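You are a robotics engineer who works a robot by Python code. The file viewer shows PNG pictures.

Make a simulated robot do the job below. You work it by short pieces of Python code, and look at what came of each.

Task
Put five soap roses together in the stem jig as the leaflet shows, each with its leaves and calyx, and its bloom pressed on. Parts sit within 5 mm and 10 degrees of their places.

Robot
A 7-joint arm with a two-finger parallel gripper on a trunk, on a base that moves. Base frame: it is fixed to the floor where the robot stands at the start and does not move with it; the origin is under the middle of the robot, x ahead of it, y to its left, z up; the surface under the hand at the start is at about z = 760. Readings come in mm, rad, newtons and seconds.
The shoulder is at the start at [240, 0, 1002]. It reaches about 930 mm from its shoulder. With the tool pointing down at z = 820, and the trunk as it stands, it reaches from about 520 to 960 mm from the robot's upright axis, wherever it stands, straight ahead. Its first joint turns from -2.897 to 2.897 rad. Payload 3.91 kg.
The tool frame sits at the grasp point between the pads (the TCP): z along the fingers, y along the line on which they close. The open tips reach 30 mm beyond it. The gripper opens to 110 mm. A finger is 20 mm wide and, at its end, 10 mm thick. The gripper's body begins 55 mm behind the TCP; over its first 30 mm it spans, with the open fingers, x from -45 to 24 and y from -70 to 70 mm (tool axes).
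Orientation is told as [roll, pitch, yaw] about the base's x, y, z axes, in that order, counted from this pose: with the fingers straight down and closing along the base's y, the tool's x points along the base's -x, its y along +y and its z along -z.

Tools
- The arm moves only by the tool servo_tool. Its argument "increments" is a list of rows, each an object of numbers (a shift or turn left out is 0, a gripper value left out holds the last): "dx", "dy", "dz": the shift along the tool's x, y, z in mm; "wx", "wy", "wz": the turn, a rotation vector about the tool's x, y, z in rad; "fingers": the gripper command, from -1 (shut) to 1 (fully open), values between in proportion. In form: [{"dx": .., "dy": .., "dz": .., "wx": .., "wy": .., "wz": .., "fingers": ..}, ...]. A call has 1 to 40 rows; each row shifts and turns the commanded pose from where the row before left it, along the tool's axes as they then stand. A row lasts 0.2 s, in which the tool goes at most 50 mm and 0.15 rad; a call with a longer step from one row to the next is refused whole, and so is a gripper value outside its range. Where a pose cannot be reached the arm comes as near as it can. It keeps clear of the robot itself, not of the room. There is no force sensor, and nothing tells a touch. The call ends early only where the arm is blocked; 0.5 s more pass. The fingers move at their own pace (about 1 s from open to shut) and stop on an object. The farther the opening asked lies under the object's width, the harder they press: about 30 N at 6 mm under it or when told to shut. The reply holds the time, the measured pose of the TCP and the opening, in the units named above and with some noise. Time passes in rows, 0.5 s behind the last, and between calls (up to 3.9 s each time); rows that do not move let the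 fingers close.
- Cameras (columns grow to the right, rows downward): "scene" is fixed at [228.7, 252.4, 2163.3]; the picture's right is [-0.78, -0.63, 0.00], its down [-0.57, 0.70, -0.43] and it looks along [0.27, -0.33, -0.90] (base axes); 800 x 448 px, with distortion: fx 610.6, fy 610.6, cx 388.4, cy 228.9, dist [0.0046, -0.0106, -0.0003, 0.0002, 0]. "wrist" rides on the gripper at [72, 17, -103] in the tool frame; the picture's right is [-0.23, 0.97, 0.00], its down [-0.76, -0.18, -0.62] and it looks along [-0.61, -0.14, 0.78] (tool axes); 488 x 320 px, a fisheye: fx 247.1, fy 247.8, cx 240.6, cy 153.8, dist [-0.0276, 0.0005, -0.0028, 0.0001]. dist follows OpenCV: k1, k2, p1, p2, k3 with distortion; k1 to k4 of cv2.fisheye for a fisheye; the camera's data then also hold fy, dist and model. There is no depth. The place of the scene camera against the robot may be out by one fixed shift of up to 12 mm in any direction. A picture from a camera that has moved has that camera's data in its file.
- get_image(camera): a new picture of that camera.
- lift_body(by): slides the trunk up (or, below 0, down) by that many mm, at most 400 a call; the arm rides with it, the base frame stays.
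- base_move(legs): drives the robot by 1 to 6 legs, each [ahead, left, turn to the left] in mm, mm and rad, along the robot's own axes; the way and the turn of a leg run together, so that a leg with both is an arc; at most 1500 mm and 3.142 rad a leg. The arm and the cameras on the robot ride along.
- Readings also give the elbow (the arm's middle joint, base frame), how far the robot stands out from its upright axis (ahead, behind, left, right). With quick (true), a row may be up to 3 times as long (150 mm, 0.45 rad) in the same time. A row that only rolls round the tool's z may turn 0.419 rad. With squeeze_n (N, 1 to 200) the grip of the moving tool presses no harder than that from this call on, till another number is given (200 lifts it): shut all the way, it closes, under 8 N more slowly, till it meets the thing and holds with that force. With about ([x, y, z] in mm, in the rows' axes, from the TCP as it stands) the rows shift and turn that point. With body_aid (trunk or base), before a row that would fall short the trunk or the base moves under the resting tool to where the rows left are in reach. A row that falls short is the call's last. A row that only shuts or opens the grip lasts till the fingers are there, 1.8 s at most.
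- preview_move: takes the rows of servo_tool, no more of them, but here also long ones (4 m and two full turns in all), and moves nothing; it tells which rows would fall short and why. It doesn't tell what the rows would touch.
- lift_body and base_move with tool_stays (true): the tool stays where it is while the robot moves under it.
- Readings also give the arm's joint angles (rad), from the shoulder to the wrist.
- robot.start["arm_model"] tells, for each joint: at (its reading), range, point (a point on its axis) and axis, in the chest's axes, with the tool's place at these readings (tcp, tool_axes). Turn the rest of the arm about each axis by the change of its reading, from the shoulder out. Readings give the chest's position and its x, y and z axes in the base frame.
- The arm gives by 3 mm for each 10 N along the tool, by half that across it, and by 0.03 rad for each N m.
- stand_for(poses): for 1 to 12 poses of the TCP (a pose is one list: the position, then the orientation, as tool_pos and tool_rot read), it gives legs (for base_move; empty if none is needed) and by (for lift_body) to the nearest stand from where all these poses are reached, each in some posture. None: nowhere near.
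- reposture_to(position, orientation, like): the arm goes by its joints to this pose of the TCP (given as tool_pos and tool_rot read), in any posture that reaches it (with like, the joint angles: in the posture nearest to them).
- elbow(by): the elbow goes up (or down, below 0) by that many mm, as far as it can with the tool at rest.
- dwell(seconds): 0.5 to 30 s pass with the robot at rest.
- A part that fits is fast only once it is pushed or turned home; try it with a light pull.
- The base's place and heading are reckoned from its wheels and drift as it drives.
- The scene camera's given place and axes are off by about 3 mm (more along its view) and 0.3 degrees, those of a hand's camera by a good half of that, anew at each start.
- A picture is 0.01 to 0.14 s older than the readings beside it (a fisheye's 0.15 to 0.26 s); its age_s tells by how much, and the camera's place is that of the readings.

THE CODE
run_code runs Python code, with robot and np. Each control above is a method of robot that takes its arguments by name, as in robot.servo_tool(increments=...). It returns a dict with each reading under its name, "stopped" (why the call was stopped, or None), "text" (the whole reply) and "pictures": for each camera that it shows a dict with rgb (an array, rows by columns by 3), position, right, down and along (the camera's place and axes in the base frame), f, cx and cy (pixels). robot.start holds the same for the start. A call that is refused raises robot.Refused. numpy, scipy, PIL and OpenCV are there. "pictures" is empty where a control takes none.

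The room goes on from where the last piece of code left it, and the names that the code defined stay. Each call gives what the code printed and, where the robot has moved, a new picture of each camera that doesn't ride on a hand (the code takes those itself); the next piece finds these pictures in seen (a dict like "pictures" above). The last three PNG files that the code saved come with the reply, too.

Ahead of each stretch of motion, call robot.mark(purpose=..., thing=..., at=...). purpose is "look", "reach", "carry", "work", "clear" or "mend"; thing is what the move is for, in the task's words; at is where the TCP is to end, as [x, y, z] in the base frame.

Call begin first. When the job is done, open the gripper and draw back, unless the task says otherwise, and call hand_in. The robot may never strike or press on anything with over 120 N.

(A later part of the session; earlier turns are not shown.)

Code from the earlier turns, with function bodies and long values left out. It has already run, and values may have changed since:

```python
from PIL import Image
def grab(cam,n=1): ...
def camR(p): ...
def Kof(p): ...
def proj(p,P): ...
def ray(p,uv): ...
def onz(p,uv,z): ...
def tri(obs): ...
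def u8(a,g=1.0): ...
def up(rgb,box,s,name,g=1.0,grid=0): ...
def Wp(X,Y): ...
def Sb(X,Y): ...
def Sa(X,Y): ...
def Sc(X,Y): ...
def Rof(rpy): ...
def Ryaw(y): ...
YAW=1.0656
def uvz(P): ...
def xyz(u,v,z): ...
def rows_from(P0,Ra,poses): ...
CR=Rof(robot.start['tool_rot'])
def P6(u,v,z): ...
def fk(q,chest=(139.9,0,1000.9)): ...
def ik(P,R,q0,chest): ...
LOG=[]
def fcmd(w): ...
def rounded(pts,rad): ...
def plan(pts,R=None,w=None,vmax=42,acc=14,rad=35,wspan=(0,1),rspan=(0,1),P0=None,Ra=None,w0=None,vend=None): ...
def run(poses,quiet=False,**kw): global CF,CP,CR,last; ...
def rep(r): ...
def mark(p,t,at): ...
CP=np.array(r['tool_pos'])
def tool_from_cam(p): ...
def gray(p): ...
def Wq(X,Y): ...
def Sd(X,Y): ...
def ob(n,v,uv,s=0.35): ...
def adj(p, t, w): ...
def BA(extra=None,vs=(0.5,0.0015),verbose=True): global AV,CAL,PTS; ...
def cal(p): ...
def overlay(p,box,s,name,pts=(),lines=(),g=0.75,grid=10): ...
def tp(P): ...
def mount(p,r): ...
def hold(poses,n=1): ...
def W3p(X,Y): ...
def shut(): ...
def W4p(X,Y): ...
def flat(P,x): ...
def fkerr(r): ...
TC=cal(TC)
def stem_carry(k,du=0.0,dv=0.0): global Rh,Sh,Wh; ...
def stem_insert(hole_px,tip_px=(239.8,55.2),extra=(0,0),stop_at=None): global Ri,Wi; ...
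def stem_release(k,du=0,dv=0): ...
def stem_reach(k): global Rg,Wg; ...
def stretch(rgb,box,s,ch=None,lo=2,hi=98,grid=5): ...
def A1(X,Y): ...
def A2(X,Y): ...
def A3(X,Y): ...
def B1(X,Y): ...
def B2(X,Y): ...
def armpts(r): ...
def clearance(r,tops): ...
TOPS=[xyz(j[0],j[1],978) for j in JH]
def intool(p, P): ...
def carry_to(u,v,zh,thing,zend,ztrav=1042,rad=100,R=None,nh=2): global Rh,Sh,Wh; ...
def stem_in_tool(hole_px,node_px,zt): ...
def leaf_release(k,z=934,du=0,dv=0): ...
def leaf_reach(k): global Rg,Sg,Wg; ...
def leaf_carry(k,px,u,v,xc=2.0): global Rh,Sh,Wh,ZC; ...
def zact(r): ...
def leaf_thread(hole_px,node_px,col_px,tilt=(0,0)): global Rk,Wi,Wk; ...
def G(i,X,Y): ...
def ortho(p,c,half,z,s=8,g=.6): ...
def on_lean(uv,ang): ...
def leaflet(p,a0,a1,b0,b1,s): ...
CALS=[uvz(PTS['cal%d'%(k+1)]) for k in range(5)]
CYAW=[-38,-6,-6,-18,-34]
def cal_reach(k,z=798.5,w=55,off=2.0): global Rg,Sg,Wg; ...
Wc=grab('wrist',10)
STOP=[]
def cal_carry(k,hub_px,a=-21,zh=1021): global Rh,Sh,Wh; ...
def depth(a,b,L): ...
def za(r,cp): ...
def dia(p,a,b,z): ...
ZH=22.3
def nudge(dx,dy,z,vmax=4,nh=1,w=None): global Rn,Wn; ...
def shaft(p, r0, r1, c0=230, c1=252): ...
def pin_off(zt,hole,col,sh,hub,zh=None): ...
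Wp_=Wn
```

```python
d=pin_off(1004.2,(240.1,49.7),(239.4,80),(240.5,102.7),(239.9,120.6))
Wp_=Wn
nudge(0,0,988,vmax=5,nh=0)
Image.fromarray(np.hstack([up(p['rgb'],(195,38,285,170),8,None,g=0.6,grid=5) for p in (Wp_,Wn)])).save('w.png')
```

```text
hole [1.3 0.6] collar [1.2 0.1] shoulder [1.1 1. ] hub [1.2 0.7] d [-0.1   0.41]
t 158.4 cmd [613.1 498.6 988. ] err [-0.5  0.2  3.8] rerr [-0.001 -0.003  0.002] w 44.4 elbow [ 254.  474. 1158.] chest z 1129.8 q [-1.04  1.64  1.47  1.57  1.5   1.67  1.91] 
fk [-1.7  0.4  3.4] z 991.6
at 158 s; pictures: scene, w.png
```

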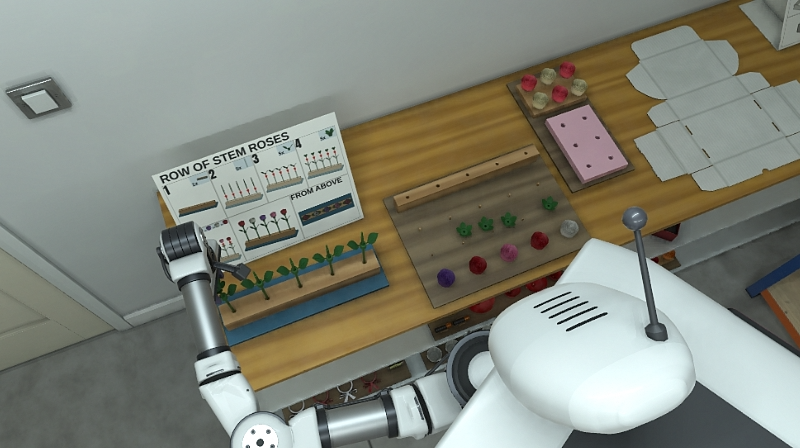

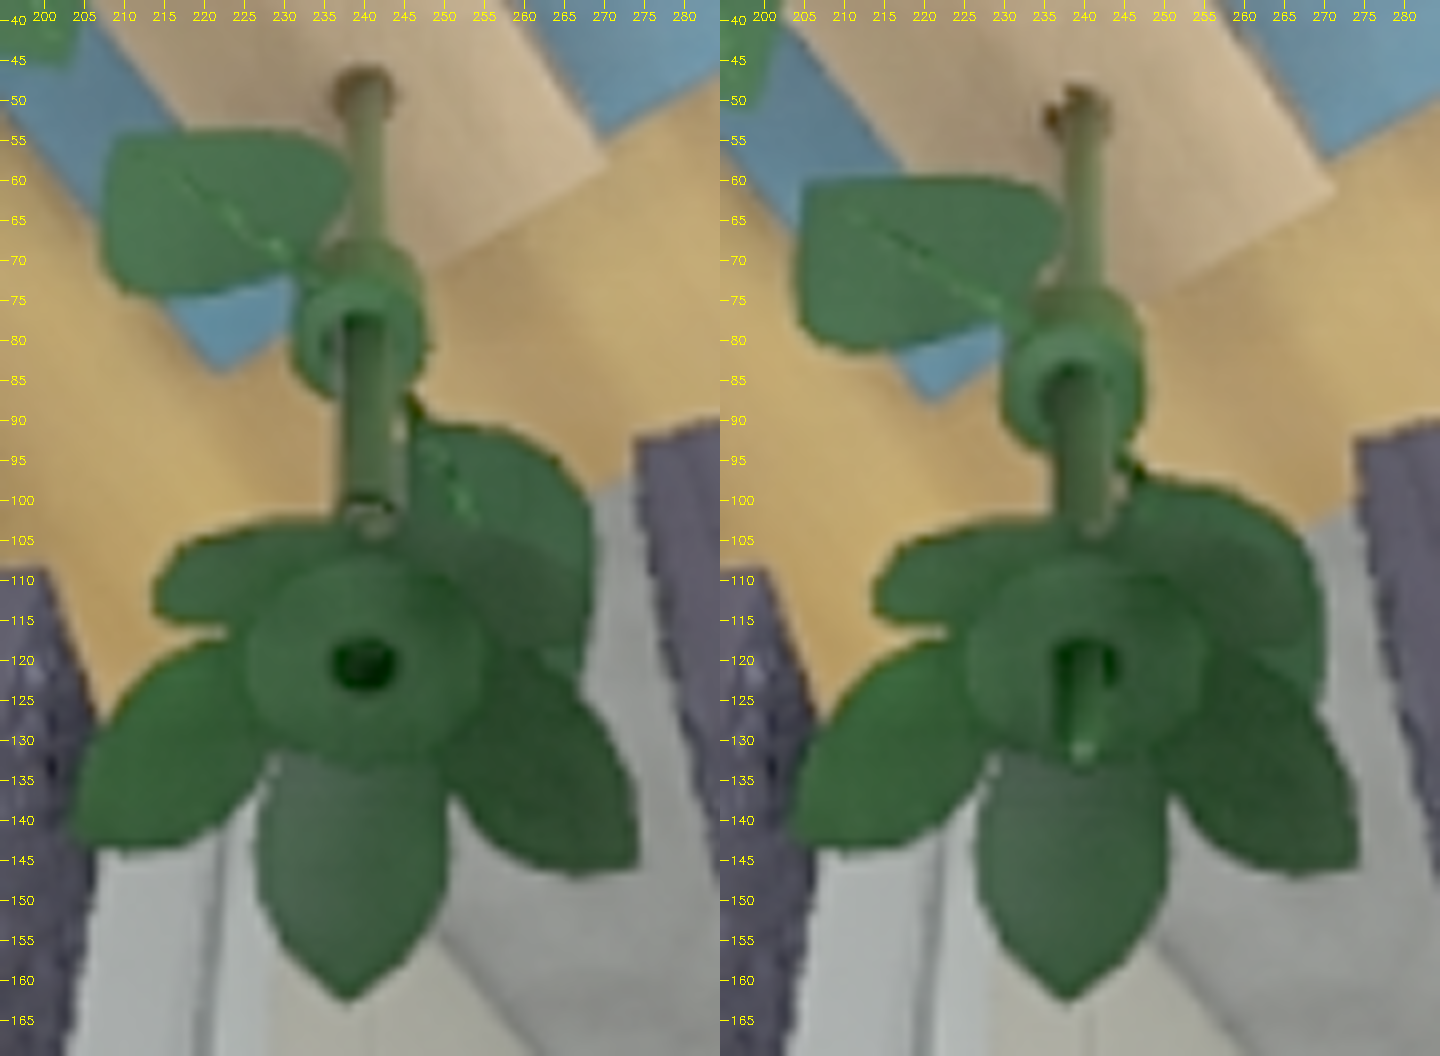

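```python
CREL={}
def cal_release(k,du=0,dv=0):
    c=uvz(CP); mark('clear','calyx',xyz(c[0],c[1],1034))
    Pn=xyz(c[0]+du,c[1]+dv,c[2]+2.5)
    r=run([(Pn,CR,fcmd(55)),(Pn,CR,None),(Pn,CR,None)]); CREL[k]=(grab('wrist',10),r,CP.copy(),CR.copy())
def cal_reach(k,z=803.5,w=55):
    global Wg,Rg,Sg
    a=np.radians(CYAW[k]); R=Ryaw(YAW+a); c=uvz(CP)
    P=xyz(CALS[k][0]-.3,CALS[k][1]-.7,z)-R@np.array([1.8,.6,0])
    mark('reach','calyx',P); g=uvz(P)
    poses=plan([xyz(c[0],c[1],1040),xyz(g[0],g[1],1040),P],rad=[16,min(150,105-g[1])],vmax=46,acc=10,vend=6,R=R,rspan=(.25,.75))
    Rg=run(hold(poses,1)); print(fkerr(Rg),clearance(Rg,TOPS))
    Wg=grab('wrist',10); Sg=grab('scene',12)
    Image.fromarray(np.hstack([up(p['rgb'],(185,60,295,175),7,None,g=0.55,grid=5) for p in (CREL[k-1][0],Wg)])).save('w.png')
cal_release(0); cal_reach(1)
```

```text
t 159.3 cmd [613.1 498.6 990.5] err [-1.8  0.9 -0.6] rerr [0.002 0.005 0.005] w 55.2 elbow [ 253.  476. 1157.] chest z 1128.6 q [-1.04  1.64  1.48  1.57  1.5   1.67  1.9 ] 
t 164.4 cmd [612.6 -84.5 803.5] err [ 0.3 -1.   3.5] rerr [-0.001  0.006 -0.001] w 55.1 elbow [ 546.  252. 1129.] chest z 1133.3 q [0.03 1.59 1.9  1.93 1.67 1.25 0.21] 
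[ 0.6 -0.1  3.6] [299. 236. 187. 156. 126.]
at 164 s; pictures: scene, w.png
```

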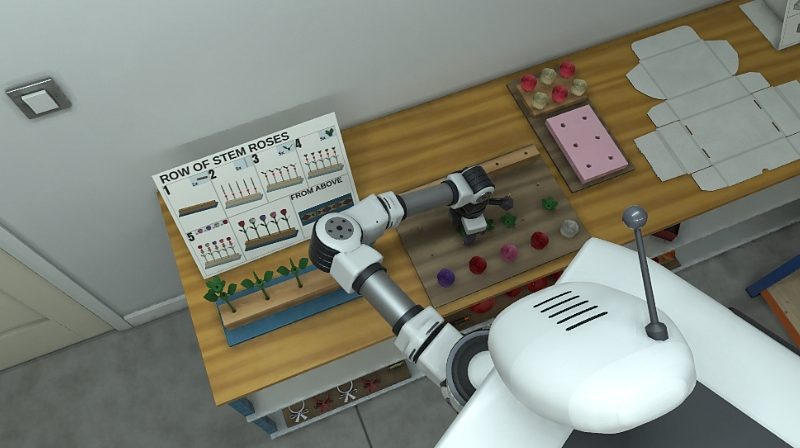

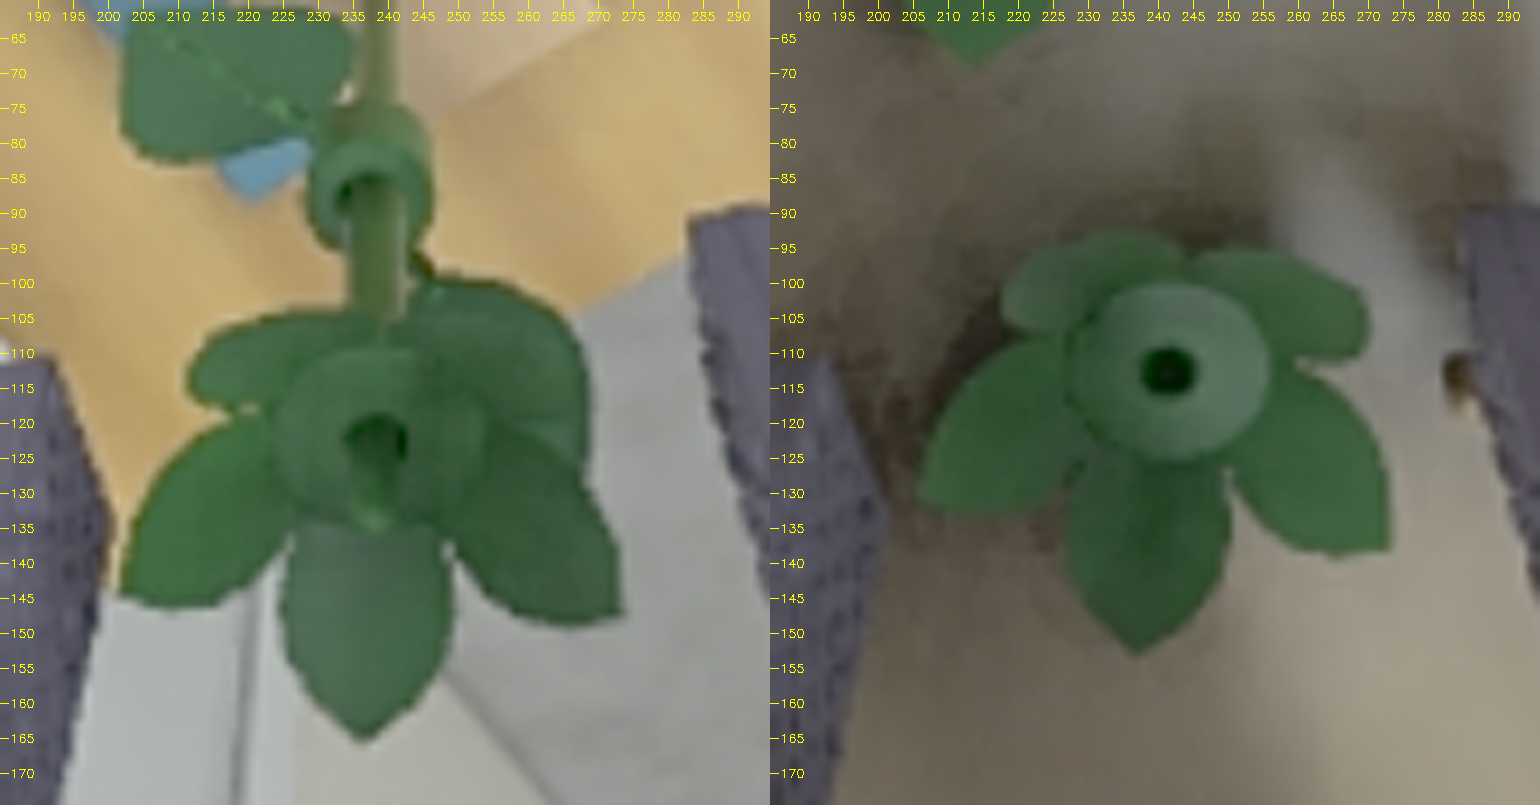

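```python
def hubfind(p,guess):
    g=p['rgb'].sum(2); x,y=int(round(guess[0])),int(round(guess[1]))
    for it in range(2):
        w=g[y-7:y+8,x-8:x+9]; ref=np.percentile(w,70); lo=w.min(); m=np.clip((0.5*(ref+lo)+0.15*(ref-lo)-w)/(0.3*(ref-lo)),0,1)
        yy,xx=np.mgrid[y-7:y+8,x-8:x+9]; m*=((xx-x)**2+(yy-y)**2<42); cx,cy=(m*xx).sum()/m.sum(),(m*yy).sum()/m.sum(); x,y=int(round(cx)),int(round(cy))
    return np.array([cx,cy])
print('check',hubfind(Wn if False else Wp_,(240,121)))
def cal_grip(k,tips):
    global ZH,Wc,HUB,DZ
    zt=zact(Rg); ZH=22.3+zt-798.3; hp=hubfind(Wg,(241,113)); h=onz(TC,hp,ZH)
    T=np.array([onz(TC,uv,ZH-13) for uv in tips]); an=np.degrees(np.arctan2((T-h)[:,1],(T-h)[:,0]))
    a1=np.mean((an-np.array([-90,-162,126])+180)%360-180); print('hub',hp.round(1),h.round(1),'radii',np.hypot(*(T-h)[:,:2].T).round(1),'turn',a1.round(1))
    mark('reach','calyx',CP)
    r=run([(CP.copy(),CR,-1.0)],squeeze_n=15); Wc=grab('wrist',8)
    ZH=22.3+(zt+zact(r))/2-798.3; DZ=ZH-22.3; HUB=hubfind(Wc,hp); print('gripped',HUB.round(1),onz(TC,HUB,ZH).round(1),r['grip_width'])
    assert 42<r['grip_width']<47
    cal_carry(k,HUB,a=-18+a1,zh=1017.5+DZ)
    print('hub now',hubfind(Wh,HUB).round(1),'z',zact(Rh))
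    up(Wh['rgb'],(215,35,265,125),11,'w.png',g=0.6,grid=5)
STOP[1]+= [-.5,-.5]; STOP[2]+=[-.5,-.5]; STOP[3]+=[-.5,-.5]; STOP[4]+=[-.5,0]
cal_grip(1,[(205.5,130.5),(237,153.3),(273.3,138)])
```

```text
check [240.18866936 120.80382686]
hub [241.3 112.7] [ 1.5  1.6 31. ] radii [21.8 22.  21.9] turn 2.6
t 165.9 cmd [612.6 -84.5 803.5] err [-1.5 -1.6  2.8] rerr [-0.     0.009 -0.002] w 45.6 elbow [ 546.  252. 1129.] chest z 1133.1 q [0.03 1.59 1.9  1.93 1.66 1.25 0.21] 
gripped [239.2 114.4] [ 0.7  0.1 30.8] 45.6
t 170.9 cmd [ 613.   417.2 1026. ] err [-0.1  1.8  0.9] rerr [-0.001  0.004  0.002] w 45.3 elbow [ 260.  468. 1178.] chest z 1129.9 q [-1.02  1.7   1.41  1.75  1.42  1.7   1.59] 
[-0.2  1.6  1.1]
hub now [239.6 114.3] z 1027.0125
at 171 s; pictures: scene, w.png
```

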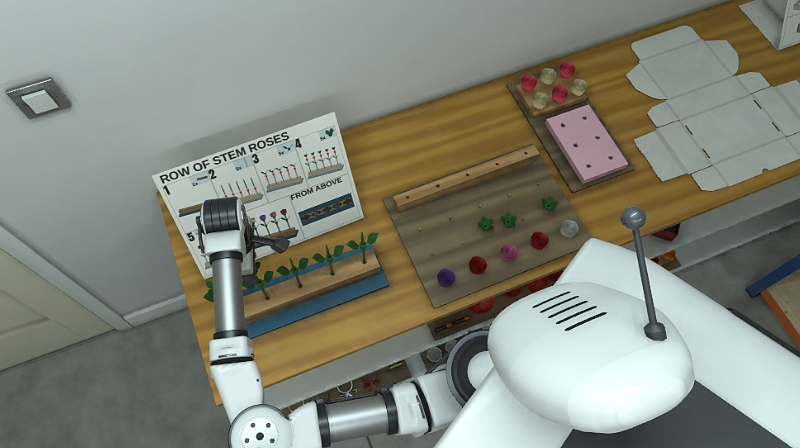

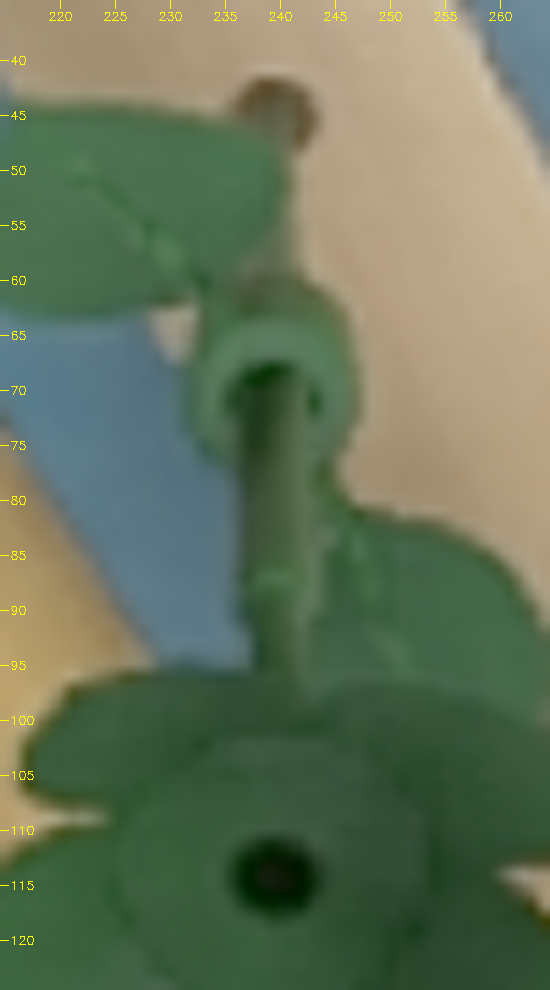

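```python
d=pin_off(zact(Rh),(239.5,45),(239.3,71),(239.6,89.6),(239.4,114.2))
```

```text
hole [ 2.2 -0.1] collar [ 1.4 -0.1] shoulder [1.  0.3] hub [0.8 0.2] d [0.04 0.11]
at 171 s; pictures: none, as the robot has not moved
```

```python
def cal_thread(d,gain=0.6):
    global Wa,Wb
    h0=hubfind(Wh,HUB); e0=zact(Rh)-uvz(CP)[2]
    mark('carry','calyx',xyz(*uvz(CP)[:2],991.5+DZ))
    nudge(d[0]*gain,d[1]*gain,1003.5+DZ,vmax=4,nh=0); Wa=Wn; Wb=Wn
    e=zact(Rn)-uvz(CP)[2]; h1=hubfind(Wn,HUB); print('give',round(e,1),'hub shift',(h1-h0).round(1))
    if e<4 and np.abs(h1-h0).max()<1.2:
        nudge(0,0,987.5+DZ,vmax=6,nh=0); Wb=Wn; print('seat',round(zact(Rn)-DZ,1))
    Image.fromarray(np.hstack([up(p['rgb'],(195,38,285,170),8,None,g=0.6,grid=5) for p in (Wa,Wb)])).save('w.png')
cal_thread(d)
```

```text
t 172.2 cmd [ 612.9  417.2 1012. ] err [-0.9  0.4  0.7] rerr [-0.001  0.004  0.002] w 45.3 elbow [ 260.  474. 1172.] chest z 1129.9 q [-1.03  1.68  1.43  1.77  1.44  1.69  1.59] 
fk [-1.2  0.6  1.3] z 1013.0
give 1.0 hub shift [ 0.  -0.1]
t 173.3 cmd [612.9 417.2 996. ] err [-0.4 -1.   3.1] rerr [0.003 0.002 0.002] w 45.3 elbow [ 258.  472. 1165.] chest z 1130.1 q [-1.03  1.66  1.45  1.78  1.46  1.67  1.58] 
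fk [-1.4 -0.1  4.1] z 999.6
seat 991.1
at 173 s; pictures: scene, w.png
```

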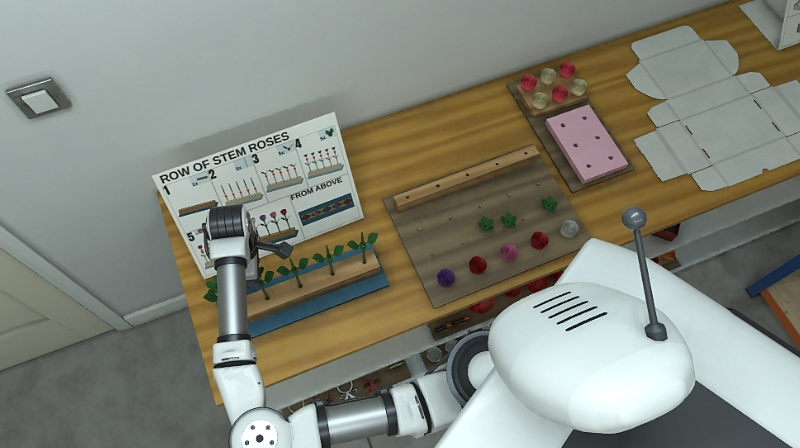

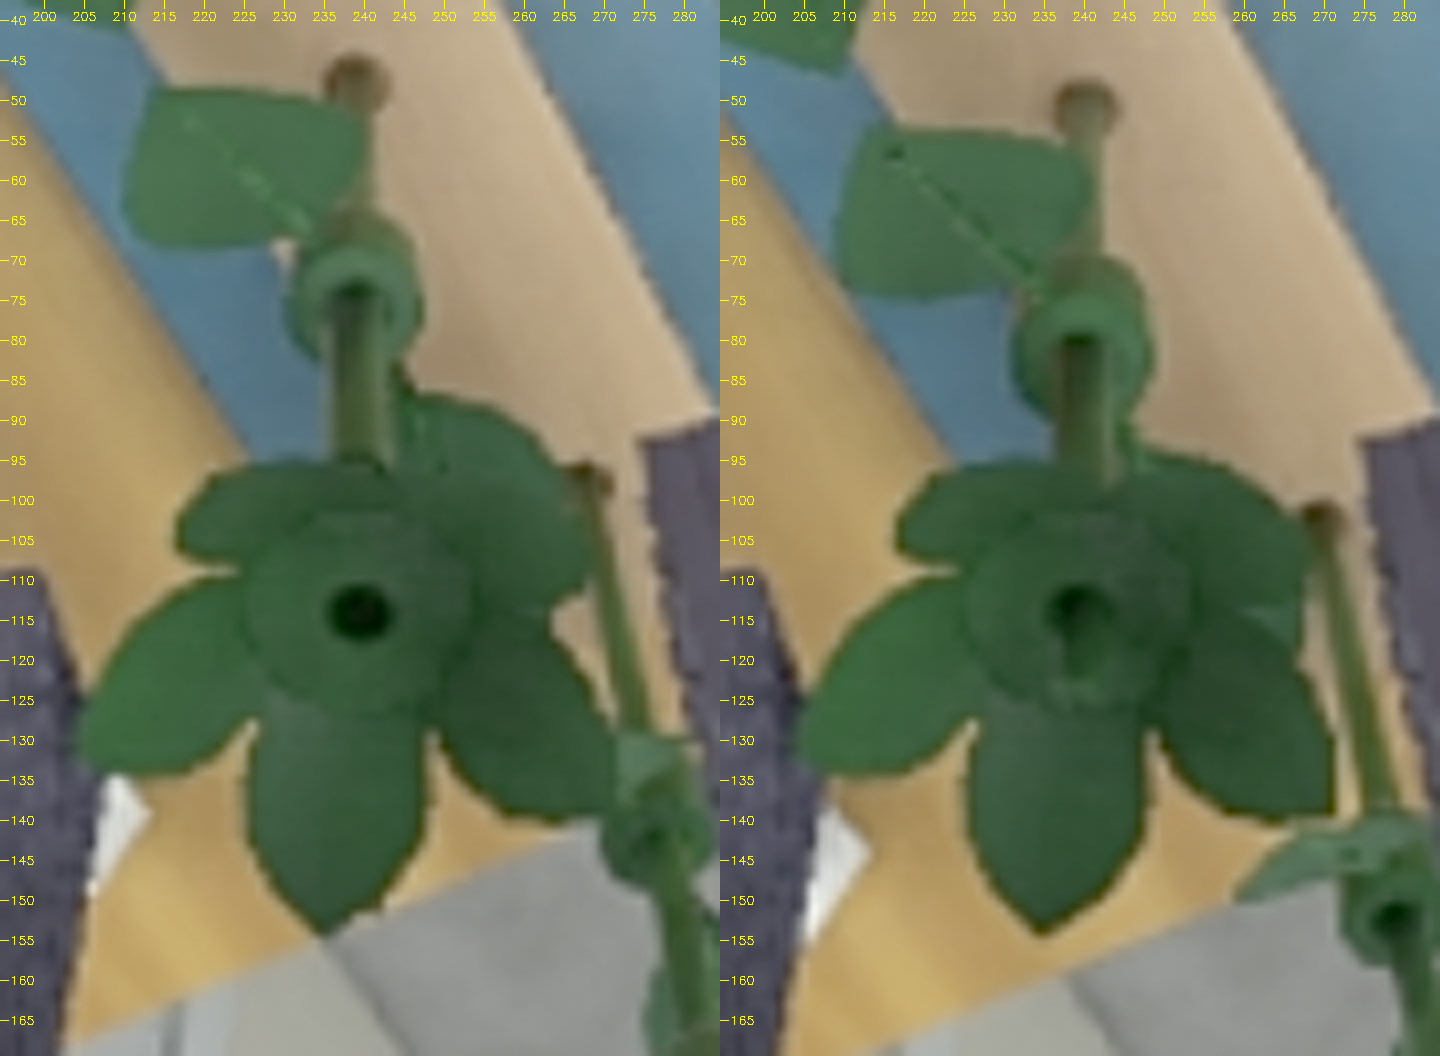

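```python
cal_release(1); cal_reach(2)
```

```text
t 174.3 cmd [612.9 417.2 998.5] err [0.2 1.2 1.2] rerr [0.003 0.002 0.002] w 55.6 elbow [ 258.  472. 1165.] chest z 1129.9 q [-1.03  1.66  1.45  1.78  1.46  1.67  1.58] 
t 179.3 cmd [ 606.3 -141.   803.5] err [-0.5 -1.7  1.9] rerr [ 0.001 -0.002  0.   ] w 55.6 elbow [ 563.  198. 1134.] chest z 1131.8 q [0.19 1.6  1.91 1.86 1.64 1.24 0.12] 
[-1.3 -0.   2. ] [345. 277. 216. 174. 145.]
at 179 s; pictures: scene, w.png
```

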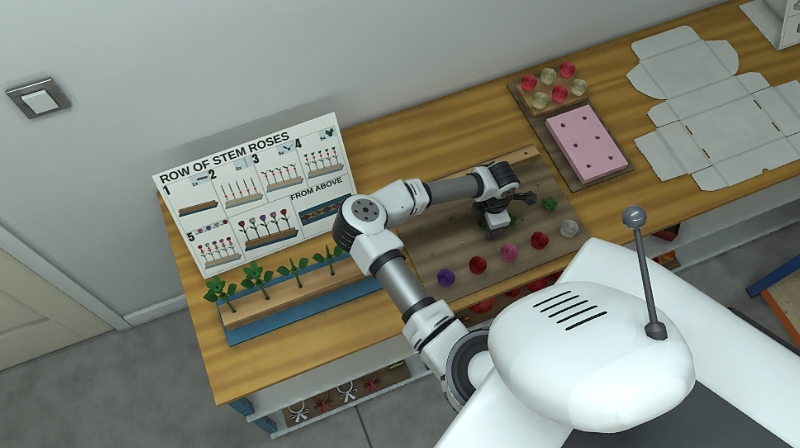

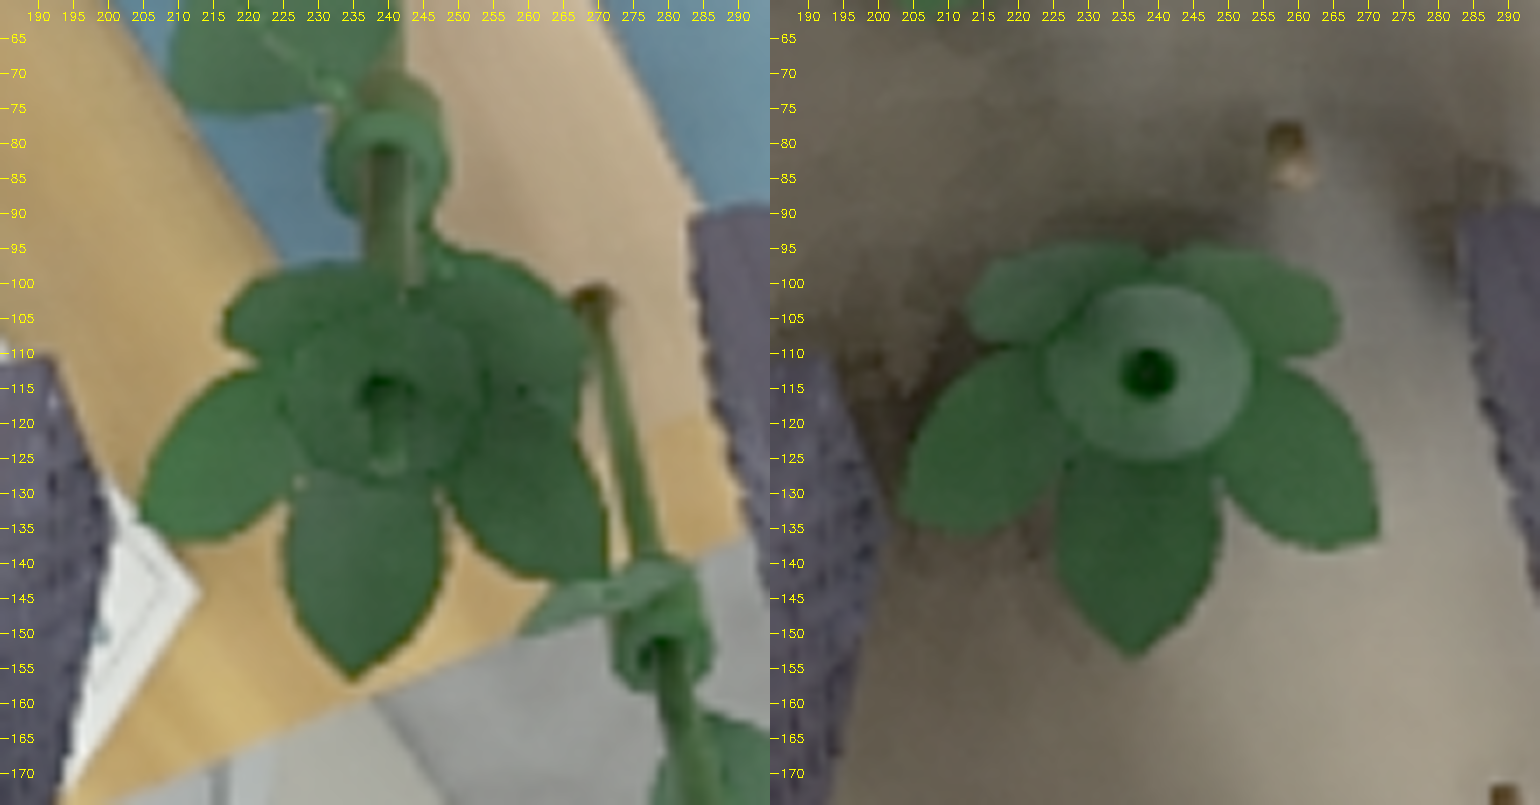

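```python
cal_grip(2,[(202.7,133.5),(236,154),(271.7,136.5)])
```

```text
hub [238.4 113.1] [ 2.5 -0.  29.5] radii [22.  21.8 21.6] turn -1.3
t 180.5 cmd [ 606.3 -141.   803.5] err [-0.5 -1.4  1.7] rerr [ 0.001 -0.002  0.   ] w 42.7 elbow [ 563.  196. 1130.] chest z 1131.8 q [0.19 1.6  1.91 1.86 1.64 1.24 0.12] 
gripped [239.3 114.6] [ 1.3  0.3 29.4] 42.7
t 185.4 cmd [ 613.5  337.1 1024.6] err [ 0.7 -0.7  1.6] rerr [ 0.     0.001 -0.   ] w 42.4 elbow [ 280.  466. 1184.] chest z 1133.2 q [-0.97  1.69  1.4   1.92  1.4   1.69  1.44] 
[ 0.1 -1.   1.4]
hub now [239.7 114.5] z 1026.1000000000001
at 185 s; pictures: scene, w.png
```

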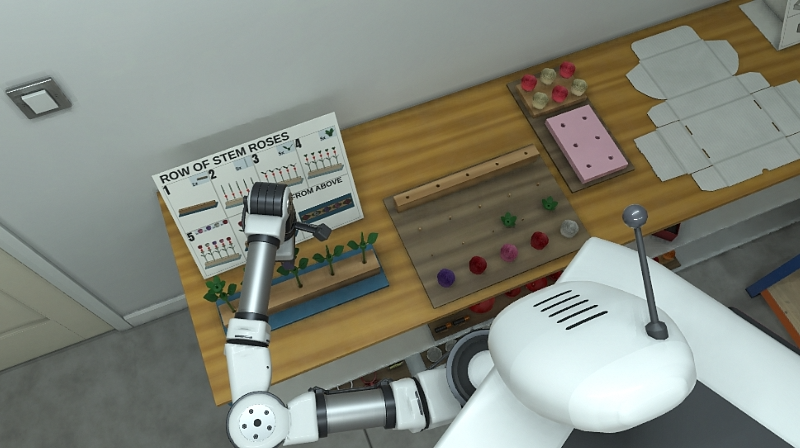

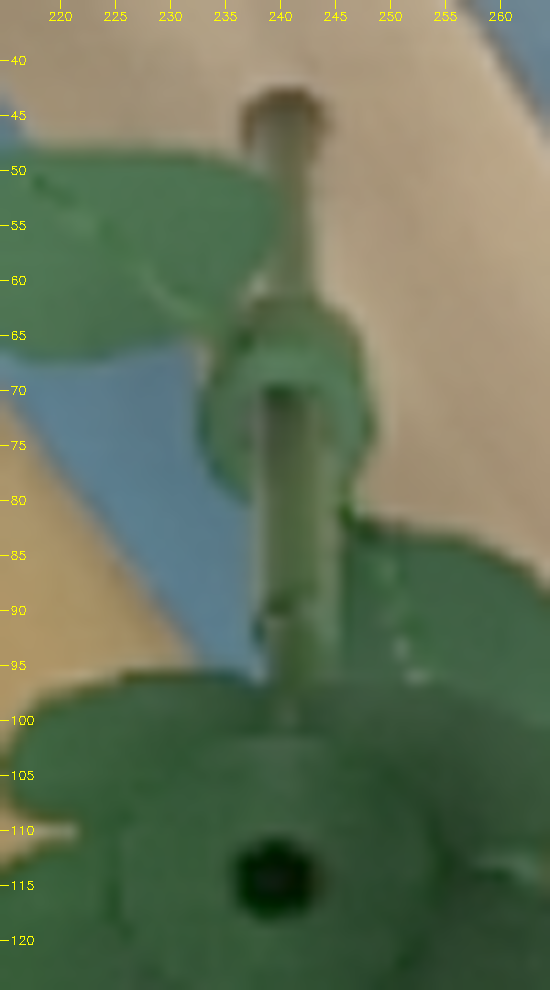

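```python
d=pin_off(zact(Rh),(240.2,46),(240.5,73.2),(241.2,92.2),(239.5,114.4))
def cal_near(d,gain=0.6,z=1013.5):
    global Wp_
    Wp_=Wh; nudge(d[0]*gain,d[1]*gain,z+DZ)
    Image.fromarray(np.hstack([up(p['rgb'],(222,35,258,125),11,None,g=0.6,grid=5) for p in (Wp_,Wn)])).save('w.png')
cal_near(d)
```

```text
hole [0.8 0.5] collar [-0.7  0.6] shoulder [-1.   1.1] hub [1.5 0.5] d [-2.68  0.69]
t 186.1 cmd [ 613.6  338.8 1020.6] err [-0.4  0.4  1.9] rerr [ 0.     0.001 -0.   ] w 42.4 elbow [ 280.  469. 1183.] chest z 1133.2 q [-0.97  1.69  1.41  1.92  1.4   1.69  1.44] 
fk [ 0.1 -1.8  1.5] z 1022.3
at 186 s; pictures: scene, w.png
```

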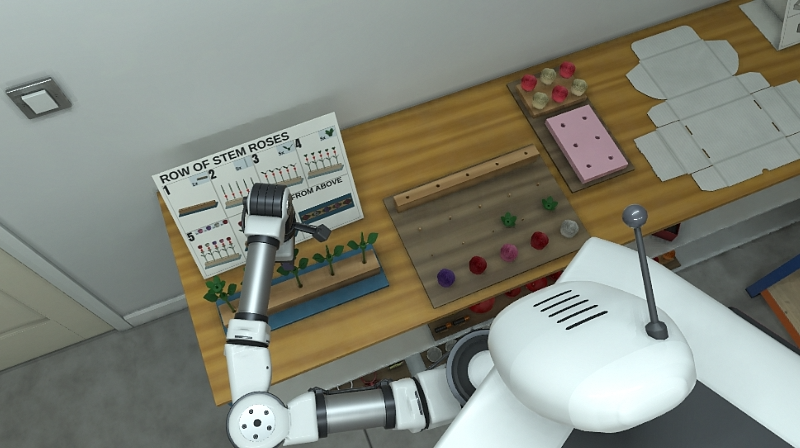

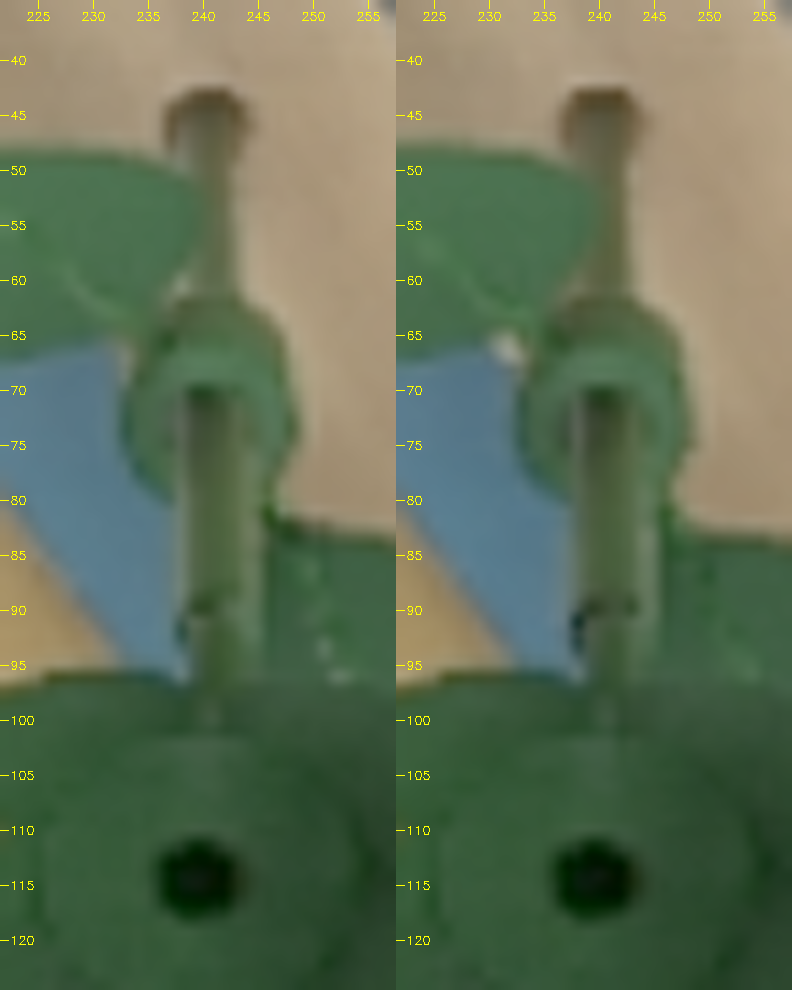

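```python
d=pin_off(zact(Rn),(240.2,45.9),(240.4,73.2),(241.2,92.6),(239.5,114.4))
def nudge(dx,dy,z,vmax=4,nh=1,w=None):
    global Wn,Rn
    P=CP+CR@np.array([dx,dy,0]); P[2]=z; M=P.copy(); M[2]=CP[2]-min(1.5,0.5*(CP[2]-z))
    first=[(M,CR,None)] if np.hypot(dx,dy)>.3 else []
    Rn=run(hold(first+plan([P],vmax=vmax,acc=4,rad=1,P0=M if first else CP),nh)); print('fk',fkerr(Rn),'z',round(zact(Rn),1)); Wn=grab('wrist',12)
cal_thread(d,gain=0.7)
```

```text
hole [1.8 0.8] collar [0.7 0.8] shoulder [0.4 1.4] hub [1.5 0.5] d [-1.3  1. ]
t 187.2 cmd [ 613.3  339.9 1010.6] err [ 0.7 -1.   0.2] rerr [ 0.     0.001 -0.   ] w 42.4 elbow [ 281.  468. 1177.] chest z 1133.2 q [-0.97  1.67  1.43  1.92  1.42  1.67  1.44] 
fk [ 1.1 -0.6  0.5] z 1011.0
give 0.3 hub shift [ 0.1 -0.1]
t 188.4 cmd [613.3 339.9 994.6] err [-0.3  0.3  3.6] rerr [-0.    -0.001 -0.   ] w 42.4 elbow [ 277.  470. 1170.] chest z 1133.5 q [-0.98  1.66  1.45  1.94  1.45  1.65  1.44] 
fk [-0.5 -0.9  2.9] z 997.9
seat 990.8
at 189 s; pictures: scene, w.png
```

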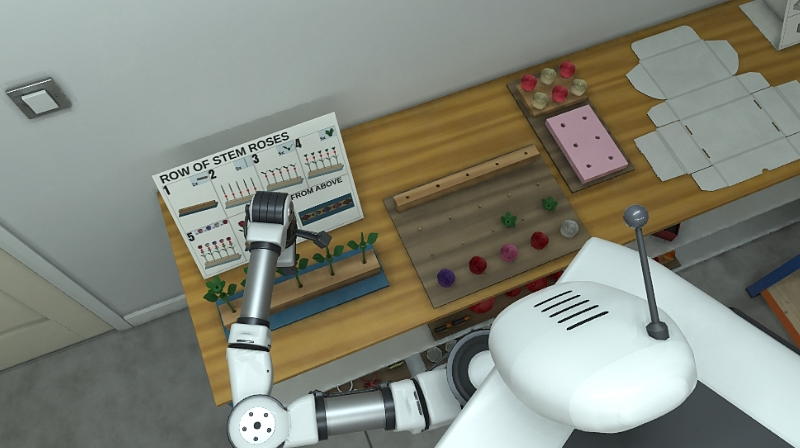

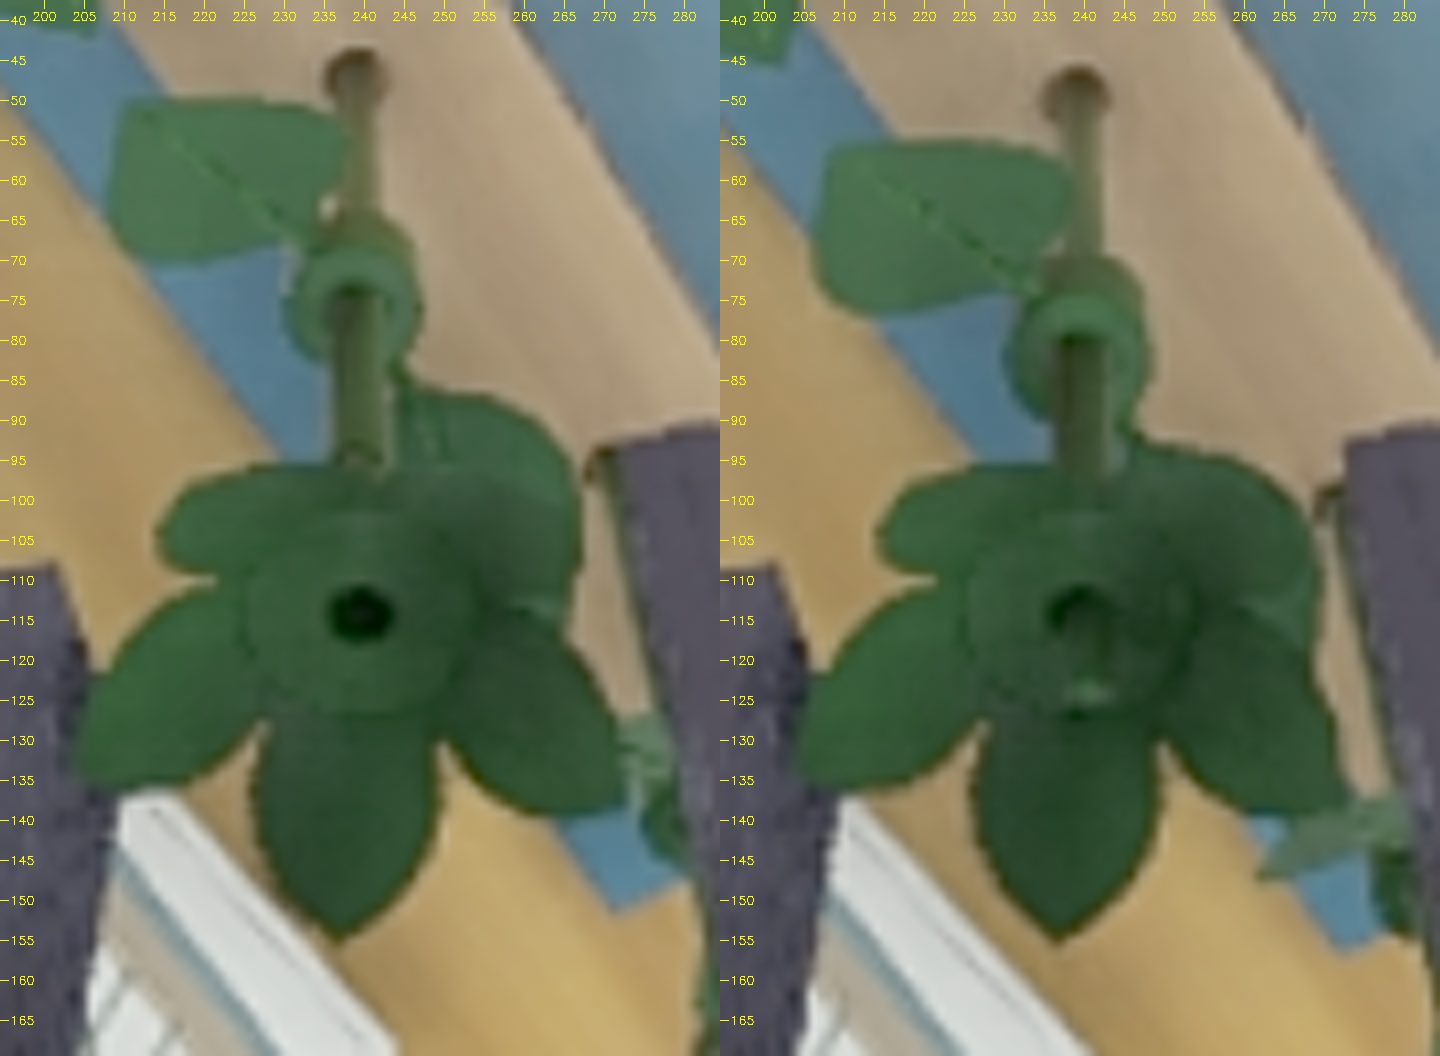

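```python
Wcal3=Wg
cal_release(2); cal_reach(3)
```

```text
t 189.2 cmd [613.3 339.9 997.1] err [-0.5 -0.5  1.2] rerr [-0.    -0.001 -0.   ] w 54.5 elbow [ 275.  472. 1165.] chest z 1133.1 q [-0.98  1.66  1.45  1.94  1.45  1.65  1.44] 
t 194.3 cmd [ 596.8 -199.5  803.5] err [-0.2 -1.1  2.7] rerr [-0.001  0.004 -0.006] w 54.5 elbow [ 571.  141. 1125.] chest z 1133.2 q [0.34 1.58 1.89 1.75 1.62 1.25 0.3 ] 
[ 1.  -0.4  2. ] [391. 319. 251. 193. 157.]
at 194 s; pictures: scene, w.png
```

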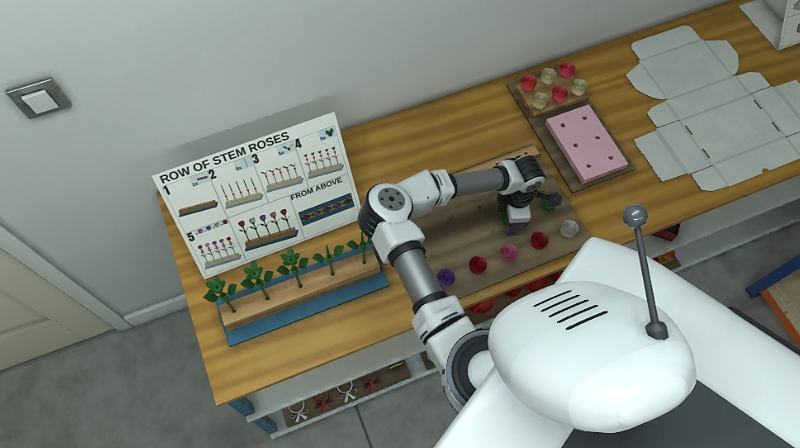

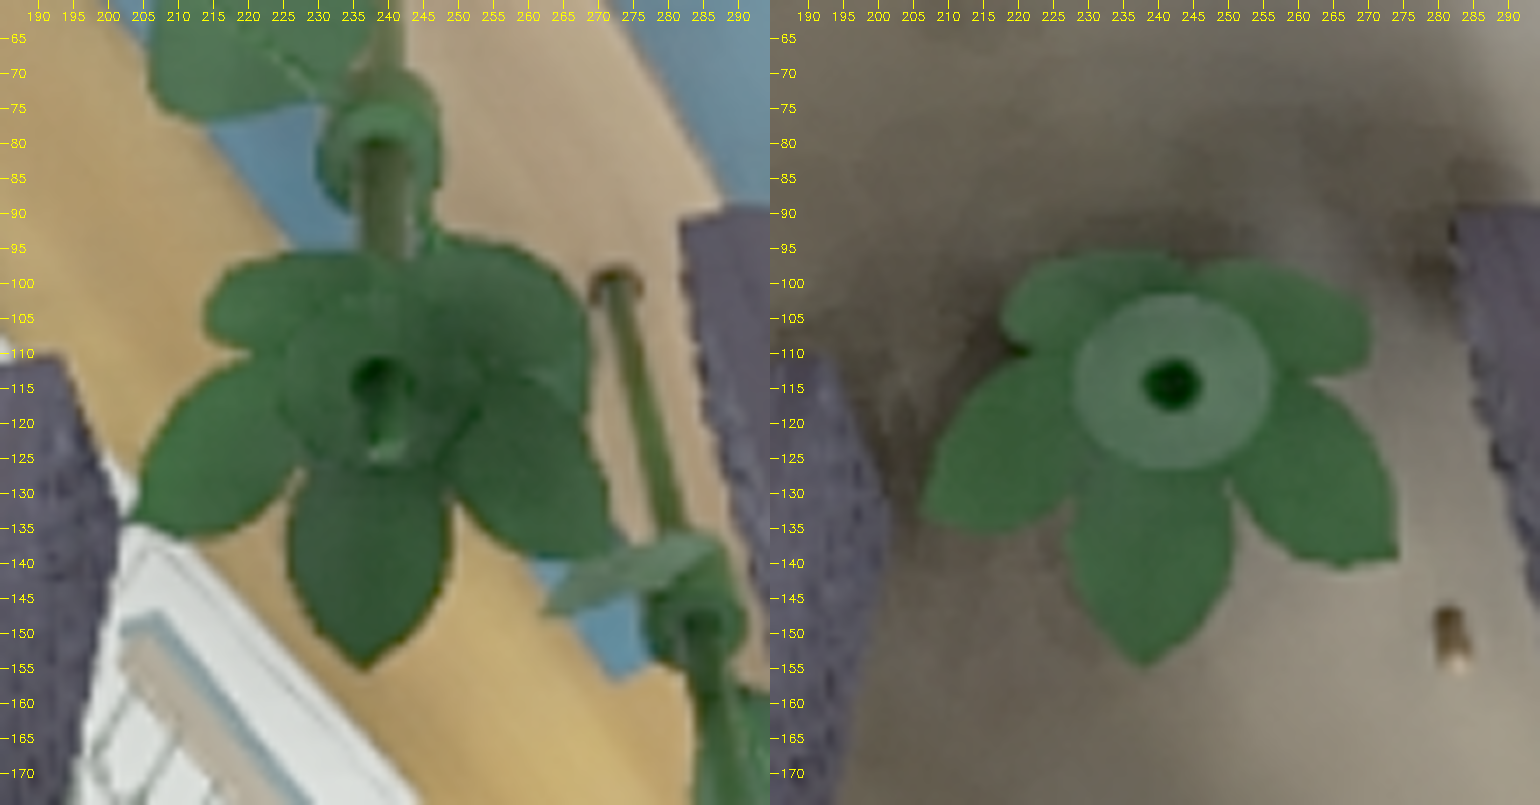

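```python
Wcal4=Wg
cal_grip(3,[(206,133),(238,155),(274.3,139.3)])
```

```text
hub [242.  114.5] [ 0.8  1.9 29.9] radii [21.9 21.8 21.7] turn 1.7
t 195.5 cmd [ 596.8 -199.5  803.5] err [-0.1 -1.1  3. ] rerr [-0.001  0.004  0.005] w 43.7 elbow [ 571.  141. 1125.] chest z 1133.2 q [0.34 1.58 1.89 1.75 1.62 1.25 0.29] 
gripped [239.6 114.5] [ 1.   0.4 30.1] 43.7
t 200.4 cmd [ 611.7  259.5 1025.3] err [-1.6 -0.1  1.2] rerr [-0.003 -0.    -0.002] w 43.5 elbow [ 309.  456. 1191.] chest z 1130.7 q [-0.88  1.72  1.39  2.04  1.36  1.66  1.17] 
[-1.9 -1.2  0.1]
hub now [239.6 114.5] z 1025.9624999999999
at 200 s; pictures: scene, w.png
```

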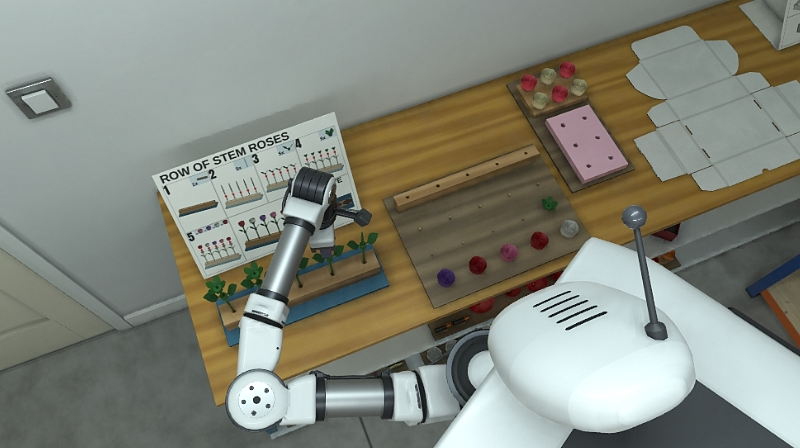

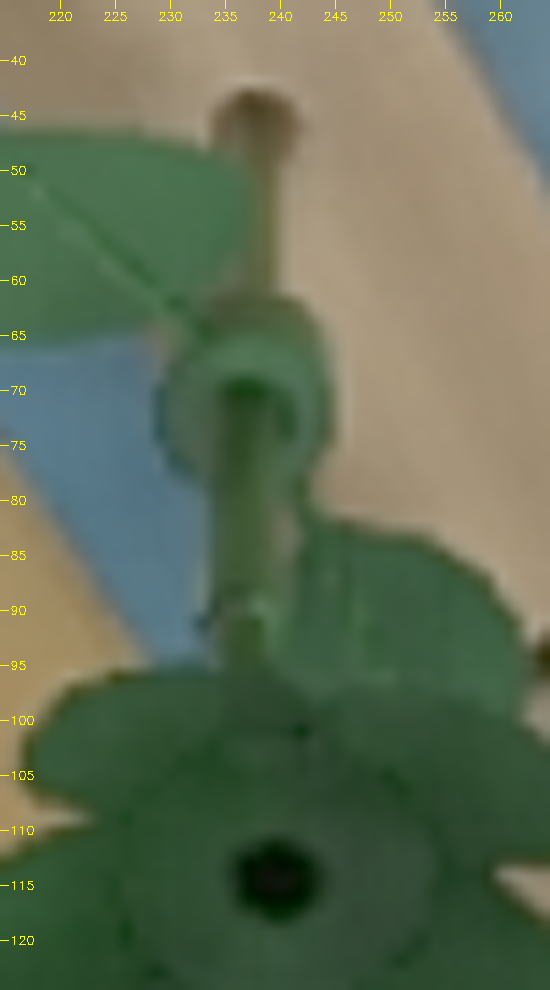

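```python
d=pin_off(zact(Rh),(237.6,46),(236.6,72.3),(236.6,91.4),(239.6,114.4))
cal_near(d,gain=0.7,z=1014)
```

```text
hole [ 1.6 -2.7] collar [ 1.  -2.6] shoulder [ 0.5 -2.1] hub [1.1 0.4] d [-0.66 -2.49]
t 201.3 cmd [ 613.5  259.5 1021.8] err [-1.4 -0.8  0.7] rerr [-0.001 -0.001 -0.002] w 43.5 elbow [ 311.  456. 1190.] chest z 1130.7 q [-0.87  1.72  1.4   2.04  1.36  1.66  1.17] 
fk [-1.3 -1.5  0.5] z 1022.4
at 201 s; pictures: scene, w.png
```

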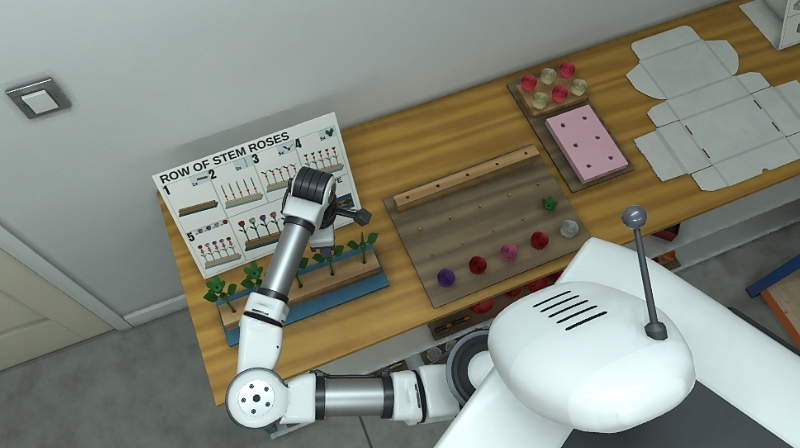

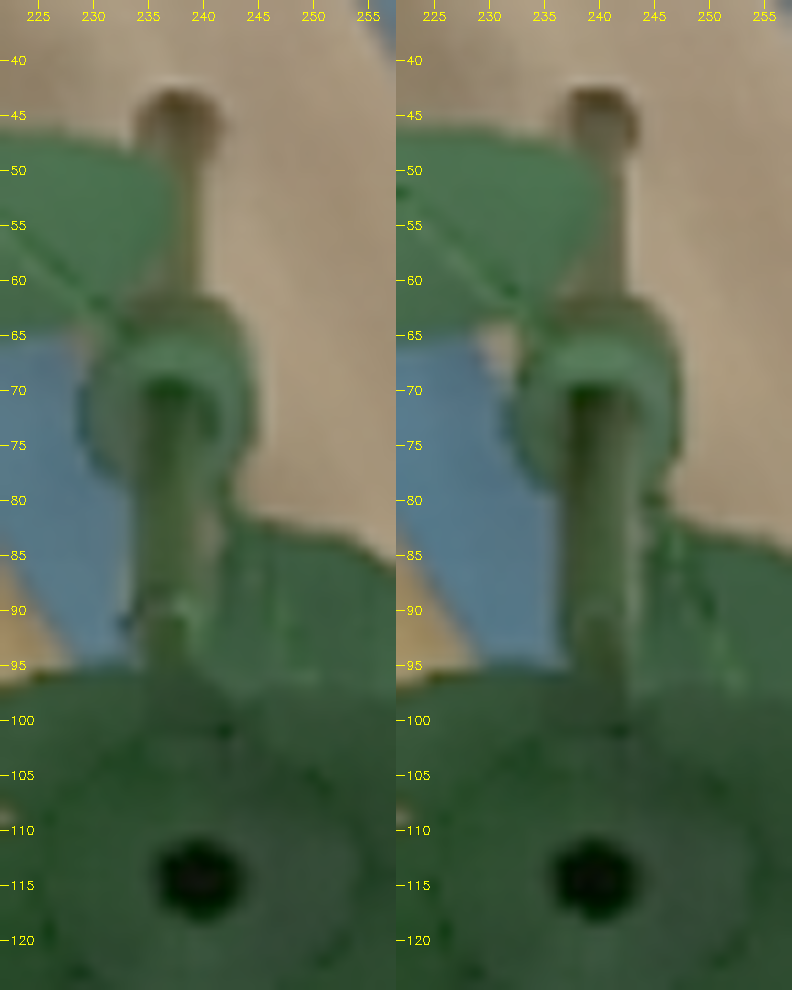

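```python
d=pin_off(zact(Rn),(239.8,46),(239.6,72.5),(239.7,92.2),(239.6,114.4))
cal_thread(d,gain=0.5)
```

```text
hole [1.8 0.3] collar [1.4 0.3] shoulder [0.9 0.4] hub [1.1 0.4] d [-0.28 -0.06]
t 202.4 cmd [ 613.6  259.6 1011.3] err [-1.8  0.6  1.8] rerr [-0.003 -0.    -0.002] w 43.5 elbow [ 312.  458. 1183.] chest z 1130.7 q [-0.87  1.7   1.42  2.04  1.38  1.65  1.18] 
fk [-1.5  0.5  0.7] z 1012.6
give 1.2 hub shift [-0.1  0.1]
t 203.7 cmd [613.6 259.6 995.3] err [ 0.6 -1.4  4.7] rerr [-0.002 -0.002 -0.002] w 43.5 elbow [ 314.  460. 1174.] chest z 1131.9 q [-0.87  1.69  1.45  2.05  1.41  1.62  1.17] 
fk [-0.1 -2.   3. ] z 999.2
seat 991.3
at 204 s; pictures: scene, w.png
```

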